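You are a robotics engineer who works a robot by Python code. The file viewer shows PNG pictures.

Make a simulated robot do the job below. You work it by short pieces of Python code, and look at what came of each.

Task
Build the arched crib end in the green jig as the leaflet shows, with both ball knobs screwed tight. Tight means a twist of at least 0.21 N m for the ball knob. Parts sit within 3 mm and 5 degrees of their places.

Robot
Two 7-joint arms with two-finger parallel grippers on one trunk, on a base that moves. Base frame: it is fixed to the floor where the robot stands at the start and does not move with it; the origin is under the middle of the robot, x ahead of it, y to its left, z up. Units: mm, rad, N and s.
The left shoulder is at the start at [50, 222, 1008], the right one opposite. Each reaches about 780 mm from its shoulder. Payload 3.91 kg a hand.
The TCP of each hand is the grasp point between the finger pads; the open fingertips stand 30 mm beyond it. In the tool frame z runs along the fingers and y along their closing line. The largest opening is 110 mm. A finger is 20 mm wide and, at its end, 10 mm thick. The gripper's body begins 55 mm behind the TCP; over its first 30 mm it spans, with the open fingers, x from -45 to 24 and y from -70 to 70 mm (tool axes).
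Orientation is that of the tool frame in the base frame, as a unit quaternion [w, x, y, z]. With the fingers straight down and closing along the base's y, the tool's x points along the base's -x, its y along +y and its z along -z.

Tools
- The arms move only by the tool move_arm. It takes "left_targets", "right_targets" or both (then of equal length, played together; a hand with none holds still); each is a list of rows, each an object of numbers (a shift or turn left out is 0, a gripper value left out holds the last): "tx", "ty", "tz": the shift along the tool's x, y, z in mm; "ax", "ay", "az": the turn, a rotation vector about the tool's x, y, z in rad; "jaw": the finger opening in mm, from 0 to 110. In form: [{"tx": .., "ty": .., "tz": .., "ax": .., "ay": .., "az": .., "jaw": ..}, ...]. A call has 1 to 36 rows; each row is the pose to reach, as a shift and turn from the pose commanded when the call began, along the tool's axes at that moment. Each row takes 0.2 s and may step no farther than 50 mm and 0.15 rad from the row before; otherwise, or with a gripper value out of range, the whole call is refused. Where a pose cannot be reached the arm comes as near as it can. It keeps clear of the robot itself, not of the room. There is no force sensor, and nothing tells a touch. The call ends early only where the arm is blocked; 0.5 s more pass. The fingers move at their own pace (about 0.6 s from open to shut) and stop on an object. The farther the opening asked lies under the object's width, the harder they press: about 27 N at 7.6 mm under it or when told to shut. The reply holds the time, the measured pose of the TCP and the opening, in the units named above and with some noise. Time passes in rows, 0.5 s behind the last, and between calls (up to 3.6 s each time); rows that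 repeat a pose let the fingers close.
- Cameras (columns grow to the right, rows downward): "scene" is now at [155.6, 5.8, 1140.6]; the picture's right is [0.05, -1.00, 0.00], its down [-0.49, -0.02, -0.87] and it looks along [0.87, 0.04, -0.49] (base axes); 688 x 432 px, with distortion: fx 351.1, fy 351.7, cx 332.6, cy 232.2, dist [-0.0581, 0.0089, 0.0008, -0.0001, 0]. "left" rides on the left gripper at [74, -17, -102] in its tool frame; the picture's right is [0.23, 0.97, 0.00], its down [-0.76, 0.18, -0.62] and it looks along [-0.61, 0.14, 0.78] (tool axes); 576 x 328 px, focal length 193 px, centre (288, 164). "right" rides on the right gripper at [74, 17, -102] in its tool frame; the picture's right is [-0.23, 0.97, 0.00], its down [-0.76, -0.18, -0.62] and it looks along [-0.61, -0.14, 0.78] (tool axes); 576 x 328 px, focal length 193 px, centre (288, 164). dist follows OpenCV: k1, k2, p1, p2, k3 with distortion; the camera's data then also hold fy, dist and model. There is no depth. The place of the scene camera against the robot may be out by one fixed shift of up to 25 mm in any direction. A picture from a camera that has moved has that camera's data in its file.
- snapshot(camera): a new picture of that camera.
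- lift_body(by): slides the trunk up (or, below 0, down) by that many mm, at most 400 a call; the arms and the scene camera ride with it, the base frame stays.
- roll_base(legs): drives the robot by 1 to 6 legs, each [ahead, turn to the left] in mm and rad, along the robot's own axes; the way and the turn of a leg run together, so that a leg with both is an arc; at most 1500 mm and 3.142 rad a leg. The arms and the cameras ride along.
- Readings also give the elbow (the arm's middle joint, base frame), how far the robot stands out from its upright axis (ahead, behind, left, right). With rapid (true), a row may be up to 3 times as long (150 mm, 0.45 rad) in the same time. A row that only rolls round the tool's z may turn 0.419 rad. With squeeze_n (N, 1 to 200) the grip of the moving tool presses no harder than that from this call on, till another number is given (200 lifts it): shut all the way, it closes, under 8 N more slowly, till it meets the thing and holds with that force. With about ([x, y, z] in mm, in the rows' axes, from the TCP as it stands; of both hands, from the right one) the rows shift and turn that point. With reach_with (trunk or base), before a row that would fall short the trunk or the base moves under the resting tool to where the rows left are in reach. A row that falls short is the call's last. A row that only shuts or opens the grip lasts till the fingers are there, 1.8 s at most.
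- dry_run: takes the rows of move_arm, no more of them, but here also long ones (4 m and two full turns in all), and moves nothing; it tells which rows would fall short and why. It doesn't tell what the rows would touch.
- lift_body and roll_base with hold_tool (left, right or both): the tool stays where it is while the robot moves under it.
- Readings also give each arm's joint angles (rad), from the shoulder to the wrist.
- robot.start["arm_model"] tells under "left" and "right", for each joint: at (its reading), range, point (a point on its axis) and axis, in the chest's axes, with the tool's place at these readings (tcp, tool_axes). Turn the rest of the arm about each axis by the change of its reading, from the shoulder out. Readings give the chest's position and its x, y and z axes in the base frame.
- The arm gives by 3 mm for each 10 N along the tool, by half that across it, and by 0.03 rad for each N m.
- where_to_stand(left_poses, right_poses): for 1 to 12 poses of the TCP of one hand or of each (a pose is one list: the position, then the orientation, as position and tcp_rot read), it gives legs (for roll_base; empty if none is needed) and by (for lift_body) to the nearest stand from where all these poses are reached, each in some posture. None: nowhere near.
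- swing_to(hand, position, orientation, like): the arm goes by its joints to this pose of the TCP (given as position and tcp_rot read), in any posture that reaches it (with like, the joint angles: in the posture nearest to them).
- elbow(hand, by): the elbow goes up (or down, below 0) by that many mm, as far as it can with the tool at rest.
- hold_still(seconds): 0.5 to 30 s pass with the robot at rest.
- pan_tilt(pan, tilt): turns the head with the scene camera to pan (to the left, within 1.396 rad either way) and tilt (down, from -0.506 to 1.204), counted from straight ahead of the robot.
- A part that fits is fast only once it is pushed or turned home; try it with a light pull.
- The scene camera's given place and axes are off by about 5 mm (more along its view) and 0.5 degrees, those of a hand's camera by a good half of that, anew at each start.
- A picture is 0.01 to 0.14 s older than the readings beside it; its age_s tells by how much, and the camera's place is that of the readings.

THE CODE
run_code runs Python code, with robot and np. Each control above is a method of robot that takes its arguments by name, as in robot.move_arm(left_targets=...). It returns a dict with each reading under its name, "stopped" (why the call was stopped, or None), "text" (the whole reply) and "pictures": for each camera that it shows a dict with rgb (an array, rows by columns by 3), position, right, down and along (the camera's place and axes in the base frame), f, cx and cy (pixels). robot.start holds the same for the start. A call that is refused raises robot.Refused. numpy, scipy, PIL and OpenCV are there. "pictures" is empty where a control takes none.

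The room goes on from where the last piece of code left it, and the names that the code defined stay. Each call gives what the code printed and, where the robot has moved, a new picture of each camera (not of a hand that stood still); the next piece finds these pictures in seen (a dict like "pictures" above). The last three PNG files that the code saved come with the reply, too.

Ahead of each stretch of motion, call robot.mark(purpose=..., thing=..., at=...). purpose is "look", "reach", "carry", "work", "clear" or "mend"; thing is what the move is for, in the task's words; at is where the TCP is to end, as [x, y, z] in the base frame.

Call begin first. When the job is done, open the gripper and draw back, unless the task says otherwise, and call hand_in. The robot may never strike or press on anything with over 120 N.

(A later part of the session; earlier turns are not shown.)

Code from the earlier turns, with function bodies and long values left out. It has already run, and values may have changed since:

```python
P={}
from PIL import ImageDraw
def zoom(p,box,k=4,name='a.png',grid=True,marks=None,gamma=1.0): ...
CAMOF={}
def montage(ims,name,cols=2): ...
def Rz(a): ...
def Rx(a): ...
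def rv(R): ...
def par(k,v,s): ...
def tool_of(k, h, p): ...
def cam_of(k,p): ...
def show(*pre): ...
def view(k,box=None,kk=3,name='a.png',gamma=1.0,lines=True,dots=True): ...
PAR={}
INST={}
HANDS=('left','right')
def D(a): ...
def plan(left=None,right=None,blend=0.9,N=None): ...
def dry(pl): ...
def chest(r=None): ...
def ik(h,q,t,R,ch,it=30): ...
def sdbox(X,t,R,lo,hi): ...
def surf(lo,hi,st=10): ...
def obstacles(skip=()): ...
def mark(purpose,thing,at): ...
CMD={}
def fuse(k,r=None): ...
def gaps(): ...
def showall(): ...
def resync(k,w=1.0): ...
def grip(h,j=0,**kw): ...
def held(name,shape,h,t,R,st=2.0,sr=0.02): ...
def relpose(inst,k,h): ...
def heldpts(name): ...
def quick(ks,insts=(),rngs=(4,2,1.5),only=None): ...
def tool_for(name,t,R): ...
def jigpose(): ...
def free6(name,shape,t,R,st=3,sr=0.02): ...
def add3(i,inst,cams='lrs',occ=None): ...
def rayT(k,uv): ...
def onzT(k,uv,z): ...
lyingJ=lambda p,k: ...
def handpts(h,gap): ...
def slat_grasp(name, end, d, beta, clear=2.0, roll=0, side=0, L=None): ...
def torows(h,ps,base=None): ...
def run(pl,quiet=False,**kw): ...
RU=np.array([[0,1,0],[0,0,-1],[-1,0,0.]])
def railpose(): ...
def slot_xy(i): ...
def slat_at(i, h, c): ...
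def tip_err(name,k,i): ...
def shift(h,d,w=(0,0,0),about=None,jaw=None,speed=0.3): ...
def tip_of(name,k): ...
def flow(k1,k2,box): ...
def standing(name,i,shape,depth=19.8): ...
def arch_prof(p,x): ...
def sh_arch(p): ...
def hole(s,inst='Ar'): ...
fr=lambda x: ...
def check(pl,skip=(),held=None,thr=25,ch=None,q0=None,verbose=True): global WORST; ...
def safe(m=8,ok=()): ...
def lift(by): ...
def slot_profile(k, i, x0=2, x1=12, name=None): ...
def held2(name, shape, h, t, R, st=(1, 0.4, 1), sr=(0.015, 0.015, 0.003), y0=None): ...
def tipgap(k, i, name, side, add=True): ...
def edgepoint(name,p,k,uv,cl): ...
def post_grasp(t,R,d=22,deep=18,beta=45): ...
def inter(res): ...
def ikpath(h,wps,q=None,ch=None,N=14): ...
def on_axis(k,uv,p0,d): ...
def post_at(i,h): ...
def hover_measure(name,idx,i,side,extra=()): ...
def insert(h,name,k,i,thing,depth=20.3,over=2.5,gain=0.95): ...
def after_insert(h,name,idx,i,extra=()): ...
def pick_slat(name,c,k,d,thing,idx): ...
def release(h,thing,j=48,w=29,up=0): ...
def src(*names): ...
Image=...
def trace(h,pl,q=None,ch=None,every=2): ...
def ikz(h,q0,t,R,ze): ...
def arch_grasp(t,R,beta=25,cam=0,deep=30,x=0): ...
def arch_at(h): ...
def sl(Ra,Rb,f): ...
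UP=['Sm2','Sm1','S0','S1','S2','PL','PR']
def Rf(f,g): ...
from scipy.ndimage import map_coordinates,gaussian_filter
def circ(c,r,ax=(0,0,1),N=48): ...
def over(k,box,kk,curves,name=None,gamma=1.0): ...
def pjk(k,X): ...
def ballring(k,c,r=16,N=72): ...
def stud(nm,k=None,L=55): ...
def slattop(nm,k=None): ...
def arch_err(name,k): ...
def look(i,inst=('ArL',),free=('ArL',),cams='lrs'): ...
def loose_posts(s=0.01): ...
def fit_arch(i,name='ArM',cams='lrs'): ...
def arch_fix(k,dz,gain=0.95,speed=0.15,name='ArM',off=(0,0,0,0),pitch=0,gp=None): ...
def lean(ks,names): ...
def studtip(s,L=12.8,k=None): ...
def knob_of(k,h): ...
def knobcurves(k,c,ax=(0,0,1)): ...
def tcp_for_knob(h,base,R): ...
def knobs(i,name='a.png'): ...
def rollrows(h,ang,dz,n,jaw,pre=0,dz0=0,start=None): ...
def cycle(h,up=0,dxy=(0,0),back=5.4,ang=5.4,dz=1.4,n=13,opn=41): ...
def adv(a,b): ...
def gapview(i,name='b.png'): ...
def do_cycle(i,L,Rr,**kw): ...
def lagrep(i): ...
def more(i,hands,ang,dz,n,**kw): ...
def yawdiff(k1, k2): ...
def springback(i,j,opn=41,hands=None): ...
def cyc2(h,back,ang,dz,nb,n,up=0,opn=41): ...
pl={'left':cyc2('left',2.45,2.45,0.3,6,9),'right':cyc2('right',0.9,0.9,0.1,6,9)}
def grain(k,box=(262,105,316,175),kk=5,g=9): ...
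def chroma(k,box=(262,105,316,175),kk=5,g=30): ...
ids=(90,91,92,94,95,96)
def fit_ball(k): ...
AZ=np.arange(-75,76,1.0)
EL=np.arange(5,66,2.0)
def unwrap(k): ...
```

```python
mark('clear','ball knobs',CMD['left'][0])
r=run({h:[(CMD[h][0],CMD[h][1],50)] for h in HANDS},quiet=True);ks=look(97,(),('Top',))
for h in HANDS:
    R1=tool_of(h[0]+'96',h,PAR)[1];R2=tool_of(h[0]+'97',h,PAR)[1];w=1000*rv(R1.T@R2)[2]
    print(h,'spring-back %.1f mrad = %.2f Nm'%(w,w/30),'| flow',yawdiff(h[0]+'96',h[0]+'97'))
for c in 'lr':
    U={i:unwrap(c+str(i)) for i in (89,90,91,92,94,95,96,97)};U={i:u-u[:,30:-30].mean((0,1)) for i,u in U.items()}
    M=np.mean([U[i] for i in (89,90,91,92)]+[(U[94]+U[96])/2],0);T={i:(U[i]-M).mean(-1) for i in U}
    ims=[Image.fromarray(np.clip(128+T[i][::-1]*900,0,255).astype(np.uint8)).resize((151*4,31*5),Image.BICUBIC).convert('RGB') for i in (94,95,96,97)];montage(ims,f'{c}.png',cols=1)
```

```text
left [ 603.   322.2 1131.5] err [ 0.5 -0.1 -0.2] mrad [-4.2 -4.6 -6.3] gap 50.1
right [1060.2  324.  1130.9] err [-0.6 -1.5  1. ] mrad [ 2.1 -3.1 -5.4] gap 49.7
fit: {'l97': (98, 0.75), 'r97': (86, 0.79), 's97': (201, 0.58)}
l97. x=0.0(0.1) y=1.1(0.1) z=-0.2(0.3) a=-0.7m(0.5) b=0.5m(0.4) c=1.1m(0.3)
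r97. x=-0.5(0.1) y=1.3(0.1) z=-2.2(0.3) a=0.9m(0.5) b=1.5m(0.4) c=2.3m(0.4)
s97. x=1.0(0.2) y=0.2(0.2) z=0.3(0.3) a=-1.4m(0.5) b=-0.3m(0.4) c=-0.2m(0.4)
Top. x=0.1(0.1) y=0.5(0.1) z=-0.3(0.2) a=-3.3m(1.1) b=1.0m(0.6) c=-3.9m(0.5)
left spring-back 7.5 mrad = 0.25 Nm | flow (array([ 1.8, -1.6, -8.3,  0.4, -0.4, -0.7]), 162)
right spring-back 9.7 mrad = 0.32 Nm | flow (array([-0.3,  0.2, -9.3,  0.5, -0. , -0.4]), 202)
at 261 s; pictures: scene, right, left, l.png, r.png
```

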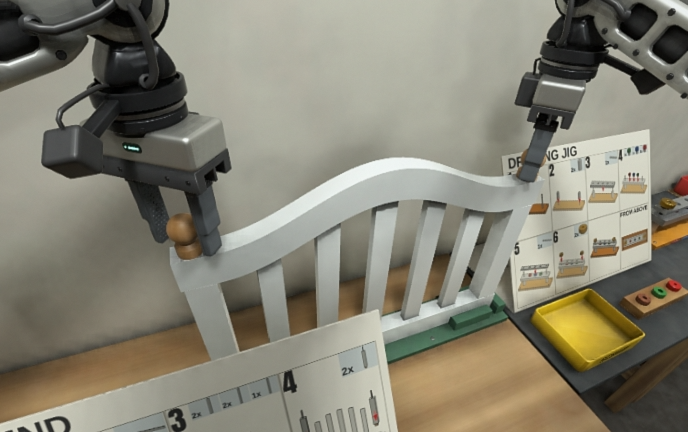

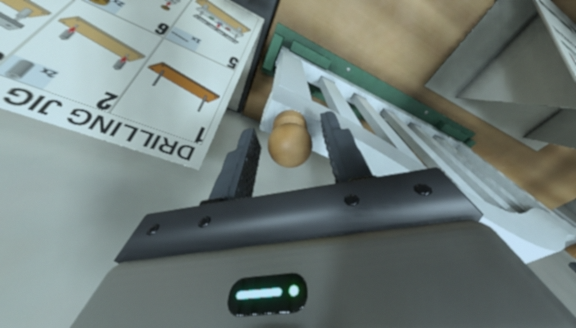

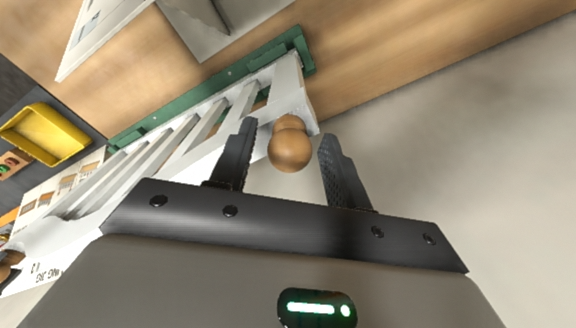

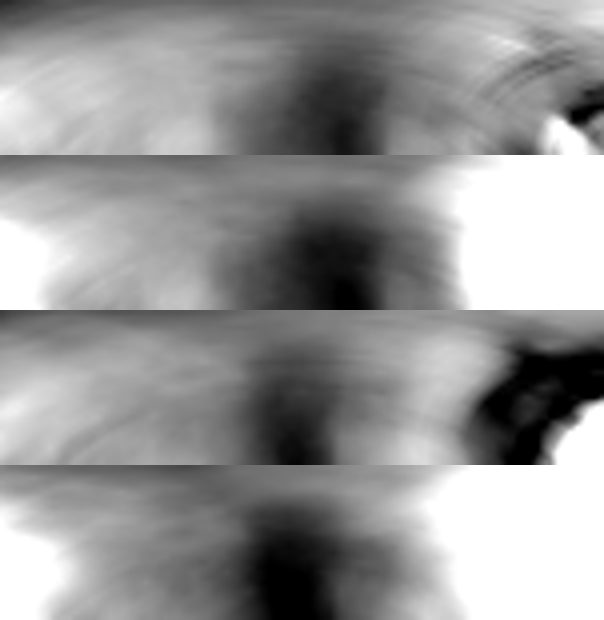

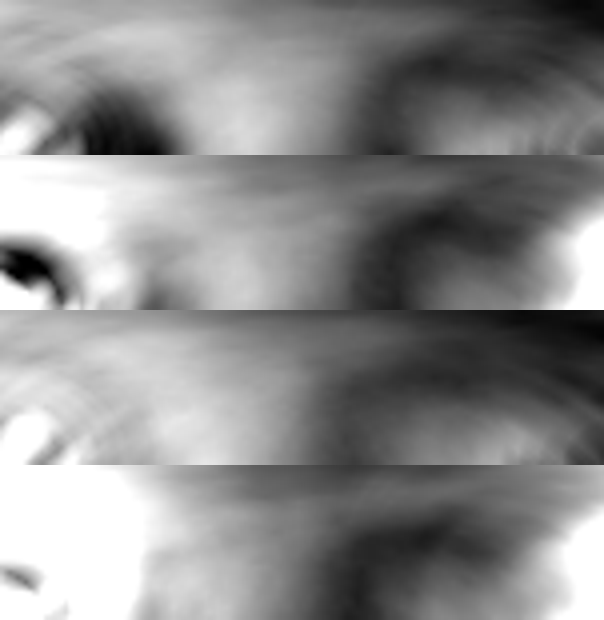

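```python
tl,Rl=CMD['left'];t0,R0=CMD['right']
WL=[(tl+[0,0,50],Rl,54,0.5),(tl+[-45,-60,75],Rx(0.2)@Rl,70,0.8)]
WR=[(t0+[0,0,50],R0,54,0.5),(t0+[30,-100,65],Rx(0.25)@R0,70,0.8)]
pl=plan(left=WL,right=WR,blend=0.5)
SHAPE_K=[('knL',studtip(-1,0)),('knR',studtip(1,0))]
res=check(pl,thr=40);inter(res)
for h,(nm,c) in zip(HANDS,SHAPE_K): print(nm,min(np.linalg.norm(p['fing'][0]-(c+[0,0,30.3]),axis=1).min()-15.4 for p in res[h+'_pts']))
if dry(pl) and safe(6):
    mark('clear','ball knobs',WL[-1][0]);r=run(pl)
    for nme in UP:
        for a_ in 'xy': par(nme+'.'+a_,0,1.0)
        par(nme+'.z',0.3,0.5)
        for a_ in 'ab': par(nme+'.'+a_,0,0.01)
        par(nme+'.c',0,0.05)
    ks=look(98,(),['Top']+UP);view('s98',(130,100,600,360),kk=3,name='a.png');view('l98',kk=2,name='b.png');view('r98',kk=2,name='c.png')
```

```text
left rows 7 ikerr 0.000 end q [1.82, 0.39, -1.31, 1.81, -1.47, 1.83, -2.38] elbow [ 284.6  186.  1308.4] reach 393 | J4 max 1.81 J6 max 1.83 J7 -2.62..-2.38
   near: {'fing-Top': (17.7, 0.0), 'fing-PL': (21.2, 0.0)}
right rows 7 ikerr 0.001 end q [1.53, 1.58, -1.04, 1.75, -1.52, 1.81, 2.65] elbow [1120.6  -74.4 1244.5] reach 405 | J4 max 1.75 J6 max 2.00 J7 2.62..2.66
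   near: {'fing-Top': (17.1, 0.0), 'fing-PR': (20.3, 0.0)}
between the arms: (1000000000.0,)
knL 9.179733440614013
knR 8.501186878656066
dry: every row is in reach
t 263.0 chest [ 600.8 -137.6 1229.2]
left [ 557.3  260.9 1205. ] err [-0.2 -1.3 -1.7] mrad [-0.  -2.2 -5.8] gap 70.2 elbow [ 282.9  179.7 1318.5] q [1.89, 0.4, -1.38, 1.81, -1.41, 1.77, -2.4]
right [1089.3  225.1 1196.1] err [-1.6 -0.5  1.2] mrad [ 5.7 -6.9 -0.6] gap 69.9 elbow [1118.6  -71.4 1239.6] q [1.65, 1.57, -1.14, 1.76, -1.53, 1.83, 2.66]
fit: {'l98': (99, 0.57), 'r98': (90, 0.47), 's98': (201, 0.38)}
l98. x=0.2(0.2) y=0.7(0.3) z=0.1(0.3) a=0.6m(0.6) b=-0.7m(0.5) c=-0.3m(0.4)
r98. x=-1.5(0.2) y=0.4(0.3) z=-0.6(0.3) a=0.9m(0.6) b=1.7m(0.5) c=0.2m(0.5)
s98. x=0.5(0.4) y=-0.2(0.4) z=0.2(0.4) a=-0.5m(0.6) b=-0.6m(0.5) c=-0.9m(0.5)
Top. x=0.1(0.2) y=0.1(0.2) z=-0.1(0.3) a=-2.8m(1.4) b=0.8m(0.8) c=-5.1m(0.8)
Sm2. x=-0.1(0.4) y=-0.3(0.5) z=0.3(0.5) a=-2.2m(4.7) b=3.4m(2.8) c=9.5m(14.5)
Sm1. x=-0.1(0.4) y=0.1(0.4) z=0.3(0.5) a=1.4m(2.8) b=-0.5m(2.4) c=5.9m(9.1)
S0. x=0.3(0.3) y=-0.5(0.3) z=0.3(0.5) a=0.3m(2.3) b=-0.9m(1.9) c=5.8m(6.9)
S1. x=0.1(0.3) y=-0.3(0.3) z=0.3(0.5) a=0.8m(3.4) b=-1.6m(3.2) c=-1.3m(7.9)
S2. x=0.2(0.3) y=-0.5(0.3) z=0.3(0.5) a=1.6m(2.3) b=-2.1m(2.4) c=-8.2m(7.0)
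PL. x=0.0(0.3) y=-0.2(0.4) z=0.3(0.5) a=-4.0m(3.8) b=0.2m(2.4) c=-31.7m(9.8)
PR. x=0.1(0.3) y=-1.0(0.3) z=0.2(0.4) a=-0.3m(2.2) b=-1.3m(2.5) c=-37.9m(5.8)
at 263 s; pictures: scene, right, left, a.png, b.png, c.png
```

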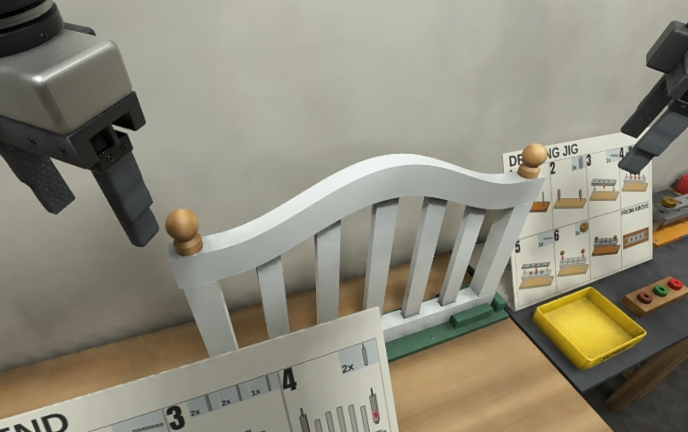

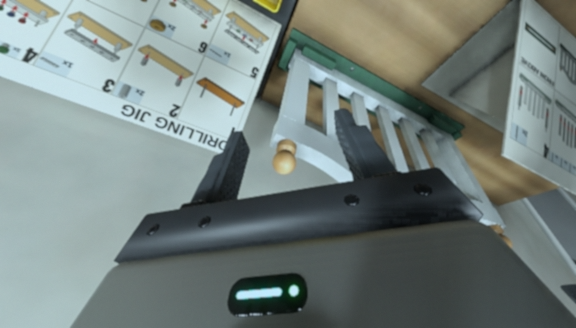

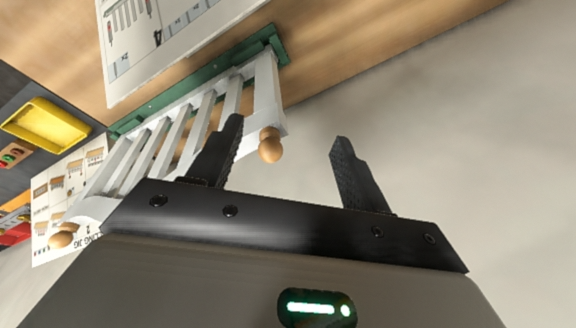

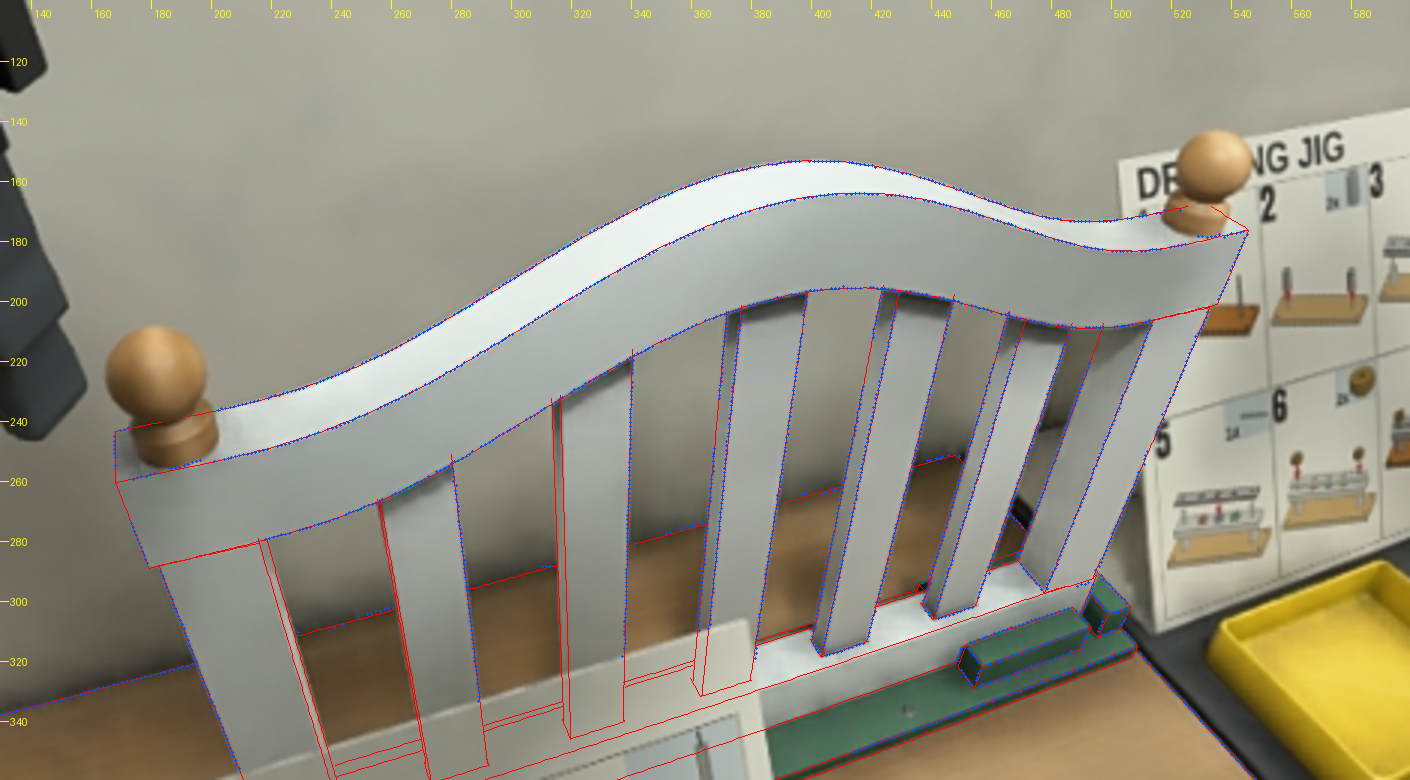

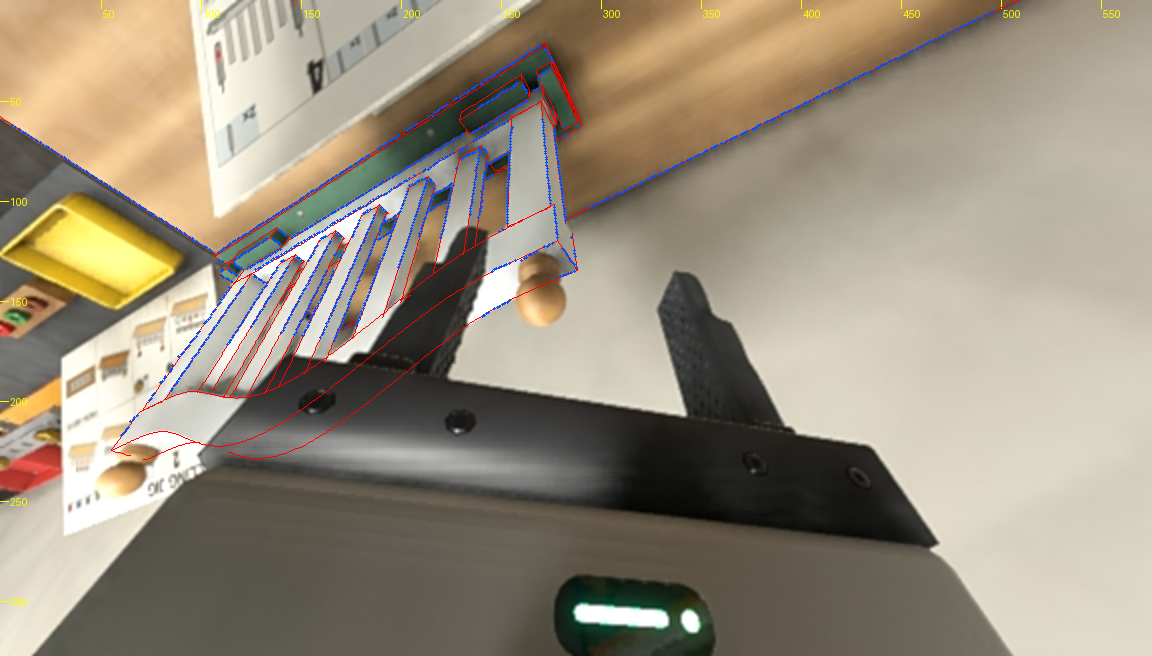

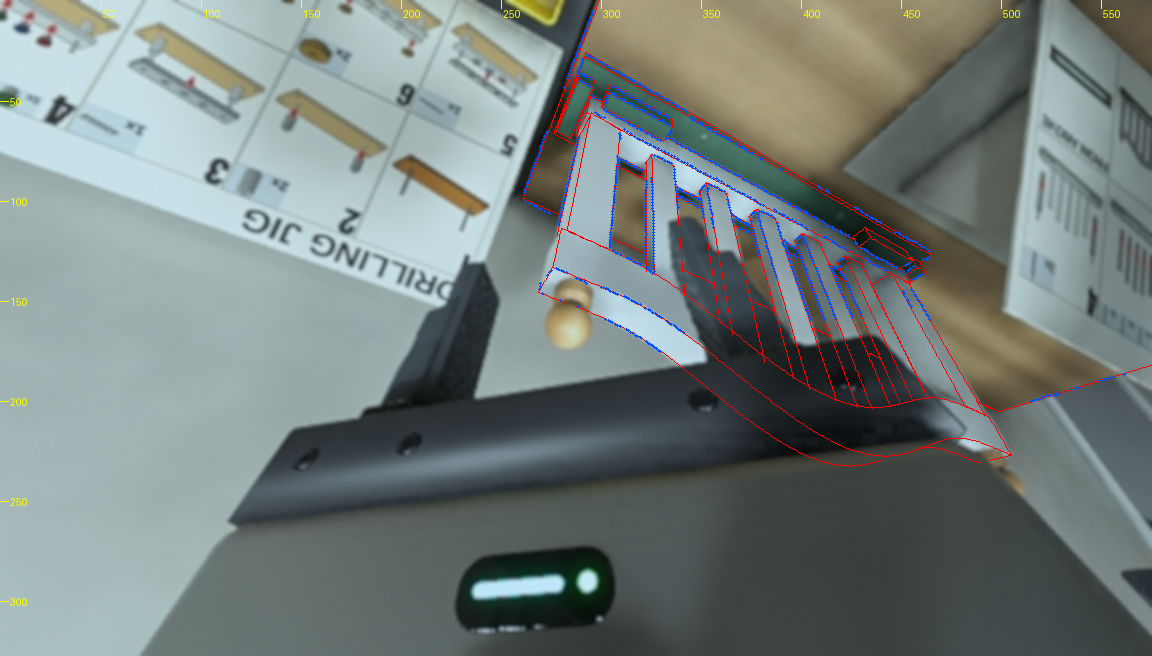

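```python
show('RailJ.');quick(ks,['RailJ','Top']+UP,(2,1.5))
tJ,RJ=INST['J'][1](PAR,None);tR,RR=railpose();tT,RT=INST['Top'][1](PAR,None)
print({k:round(float(v),2) for k,v in PAR.items() if k.split('.')[0] in ('jig','J')})
print('rail in jig',RJ.T@(tR-tJ),np.degrees(rv(RJ.T@RR)))
print('arch in jig',RJ.T@(tT-tJ),np.degrees(rv(RJ.T@RT)),' arch over rail',RR.T@(tT-tR),'nominal',PAR['rail.h']+PAR['post.L'])
for s in (-1,1): print('knob axis in jig',RJ.T@(studtip(s,0)-tJ))
for i,n in zip((-2,-1,0,1,2,-3,3),UP):
    t,R=INST[n][1](PAR,None);c=t+R@[0,0,(PAR['post.h'] if n[0]=='P' else PAR['slat.t'])/2];x=i*PAR['rail.p'] if abs(i)<3 else np.sign(i)*PAR['rail.pe']
    print(n,'off (u,n)',(RJ.T@(c-tJ))[:2]-[x,0],'deg',np.degrees(rv(R@(RJ@RU).T)))
ims=[]
for k,s,w in (('s98',-1,32),('s98',1,26),('l98',-1,28),('r98',1,28)):
    c=studtip(s,30.3);u,v=pjk(k,c-[0,0,15])[0].astype(int);ims.append(over(k,(u-w,v-w,u+w,v+w),int(280/w),[ballring(k,c,15.4,24),pjk(k,circ(studtip(s,0),13.7,N=24))]))
montage(ims,'a.png')
for h in HANDS:
    X=np.vstack([v@CMD[h][1].T+CMD[h][0] for v in handpts(h,70).values()]);print(h,'clear of knob by',np.linalg.norm(X-studtip(-1 if h=='left' else 1,30.3),axis=1).min()-15.4)
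```

```text
RailJ. u=831.2(nan) n=323.1(nan) yaw=8.9m(nan)
fit: {'l98': (100, 0.5), 'r98': (91, 0.48), 's98': (202, 0.34)}
l98. x=0.2(0.2) y=0.5(0.3) z=0.1(0.3) a=0.7m(0.6) b=-0.7m(0.5) c=-0.7m(0.4)
r98. x=-1.5(0.2) y=0.3(0.3) z=-0.8(0.3) a=0.4m(0.6) b=1.9m(0.5) c=0.2m(0.5)
s98. x=0.5(0.4) y=-0.3(0.4) z=-0.0(0.4) a=-0.4m(0.6) b=-0.8m(0.5) c=-1.3m(0.5)
RailJ. u=831.3(0.2) n=322.5(0.1) yaw=5.1m(0.8)
Top. x=0.2(0.2) y=-0.0(0.2) z=-0.3(0.3) a=-2.4m(1.4) b=0.5m(0.8) c=-5.6m(0.8)
Sm2. x=-0.2(0.5) y=-0.4(0.5) z=0.3(0.5) a=-2.2m(4.7) b=3.7m(2.8) c=10.1m(14.6)
Sm1. x=-0.2(0.4) y=0.0(0.4) z=0.3(0.5) a=0.8m(2.9) b=-0.3m(2.4) c=7.9m(9.2)
S0. x=0.2(0.3) y=-0.2(0.3) z=0.3(0.5) a=0.1m(2.3) b=-0.7m(1.9) c=8.2m(6.9)
S1. x=0.0(0.3) y=0.2(0.3) z=0.3(0.5) a=0.3m(3.4) b=-1.3m(3.2) c=2.9m(7.9)
S2. x=0.1(0.3) y=0.3(0.3) z=0.3(0.5) a=1.3m(2.3) b=-1.9m(2.4) c=-3.4m(7.0)
PL. x=0.0(0.3) y=-0.5(0.4) z=0.4(0.5) a=-3.7m(3.4) b=0.2m(2.4) c=-24.1m(9.7)
PR. x=0.0(0.3) y=0.2(0.3) z=0.4(0.4) a=0.8m(2.3) b=-1.7m(2.5) c=-32.9m(5.8)
{'jig.L': 543.19, 'jig.W': 89.9, 'jig.t': 11.29, 'jig.h': 33.13, 'jig.b0': 155.35, 'jig.b1': 235.41, 'jig.g': 33.7, 'jig.go': 67.72, 'jig.e0': 252.47, 'jig.e1': 270.27, 'jig.ew': 59.72, 'jig.su': 109.8, 'jig.sn': 32.44, 'J.u': 831.7, 'J.n': 323.08, 'J.yaw': 0.01}
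rail in jig [-0.4 -0.5 11.3] [ 0.   0.  -0.1]
arch in jig [ -0.1  -0.2 253.7] [ 0.  -0.1 -0.2]  arch over rail [  0.2   0.3 242.4] nominal 241.71884249384502
knob axis in jig [-228.3    0.4  295.8]
knob axis in jig [227.9  -0.9 296.2]
Sm2 off (u,n) [-0.1 -0.5] deg [-0.1  0.2  0.5]
Sm1 off (u,n) [-0.6 -0.5] deg [ 0.  -0.   0.4]
S0 off (u,n) [-0.3 -0.8] deg [ 0.  -0.   0.4]
S1 off (u,n) [-0.5 -0.5] deg [ 0.  -0.1  0.1]
S2 off (u,n) [-0.5 -0.7] deg [ 0.1 -0.1 -0.3]
PL off (u,n) [-0.3 -0.3] deg [-0.2  0.  -1.5]
PR off (u,n) [-0.5 -0.8] deg [ 0.  -0.1 -2. ]
left clear of knob by 71.67062286767802
right clear of knob by 80.75527453617669
at 263 s; pictures: a.png
```

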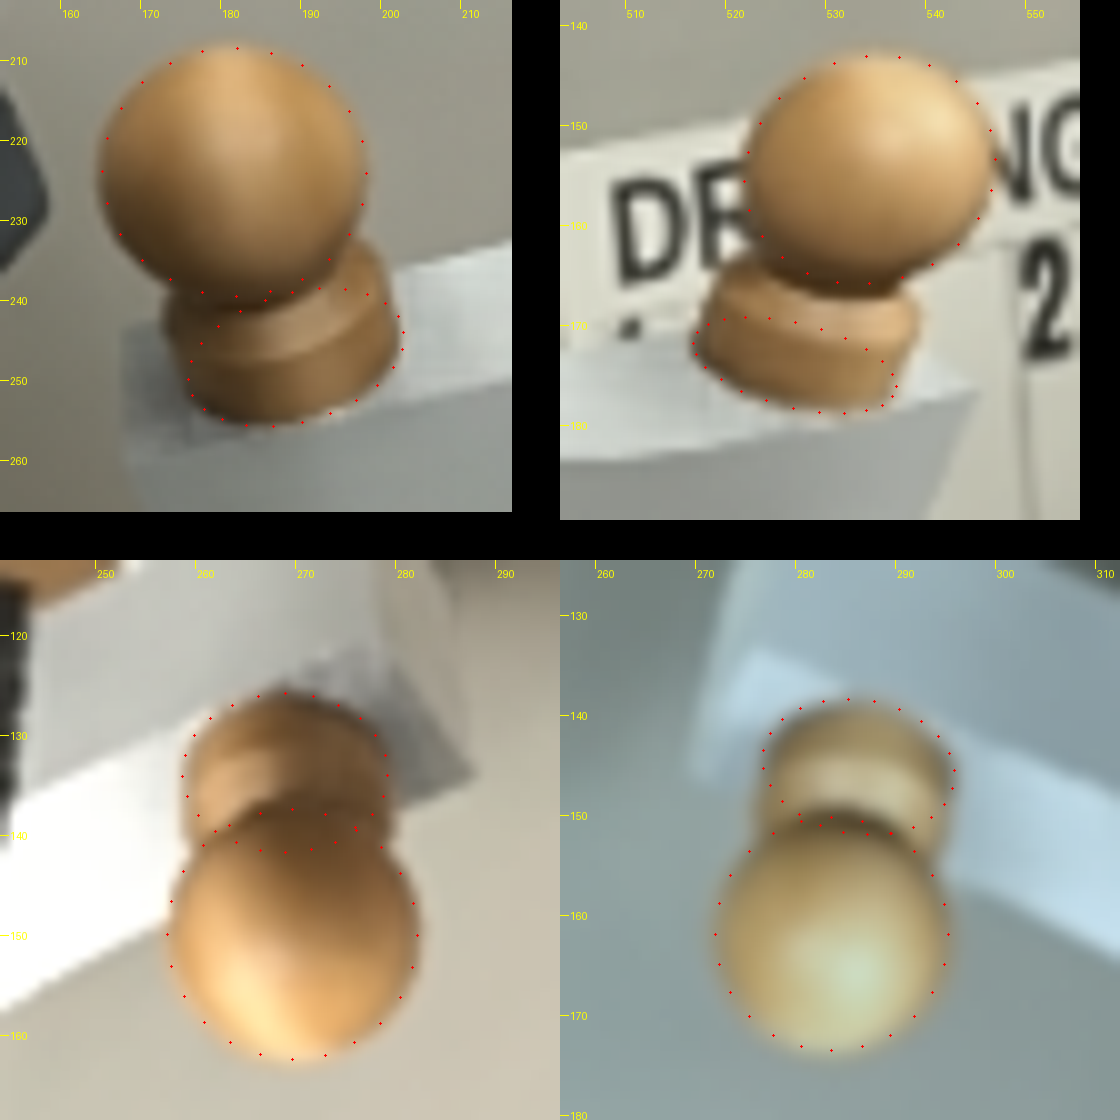

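Request:
hand_in()

```text
Handed in.
```

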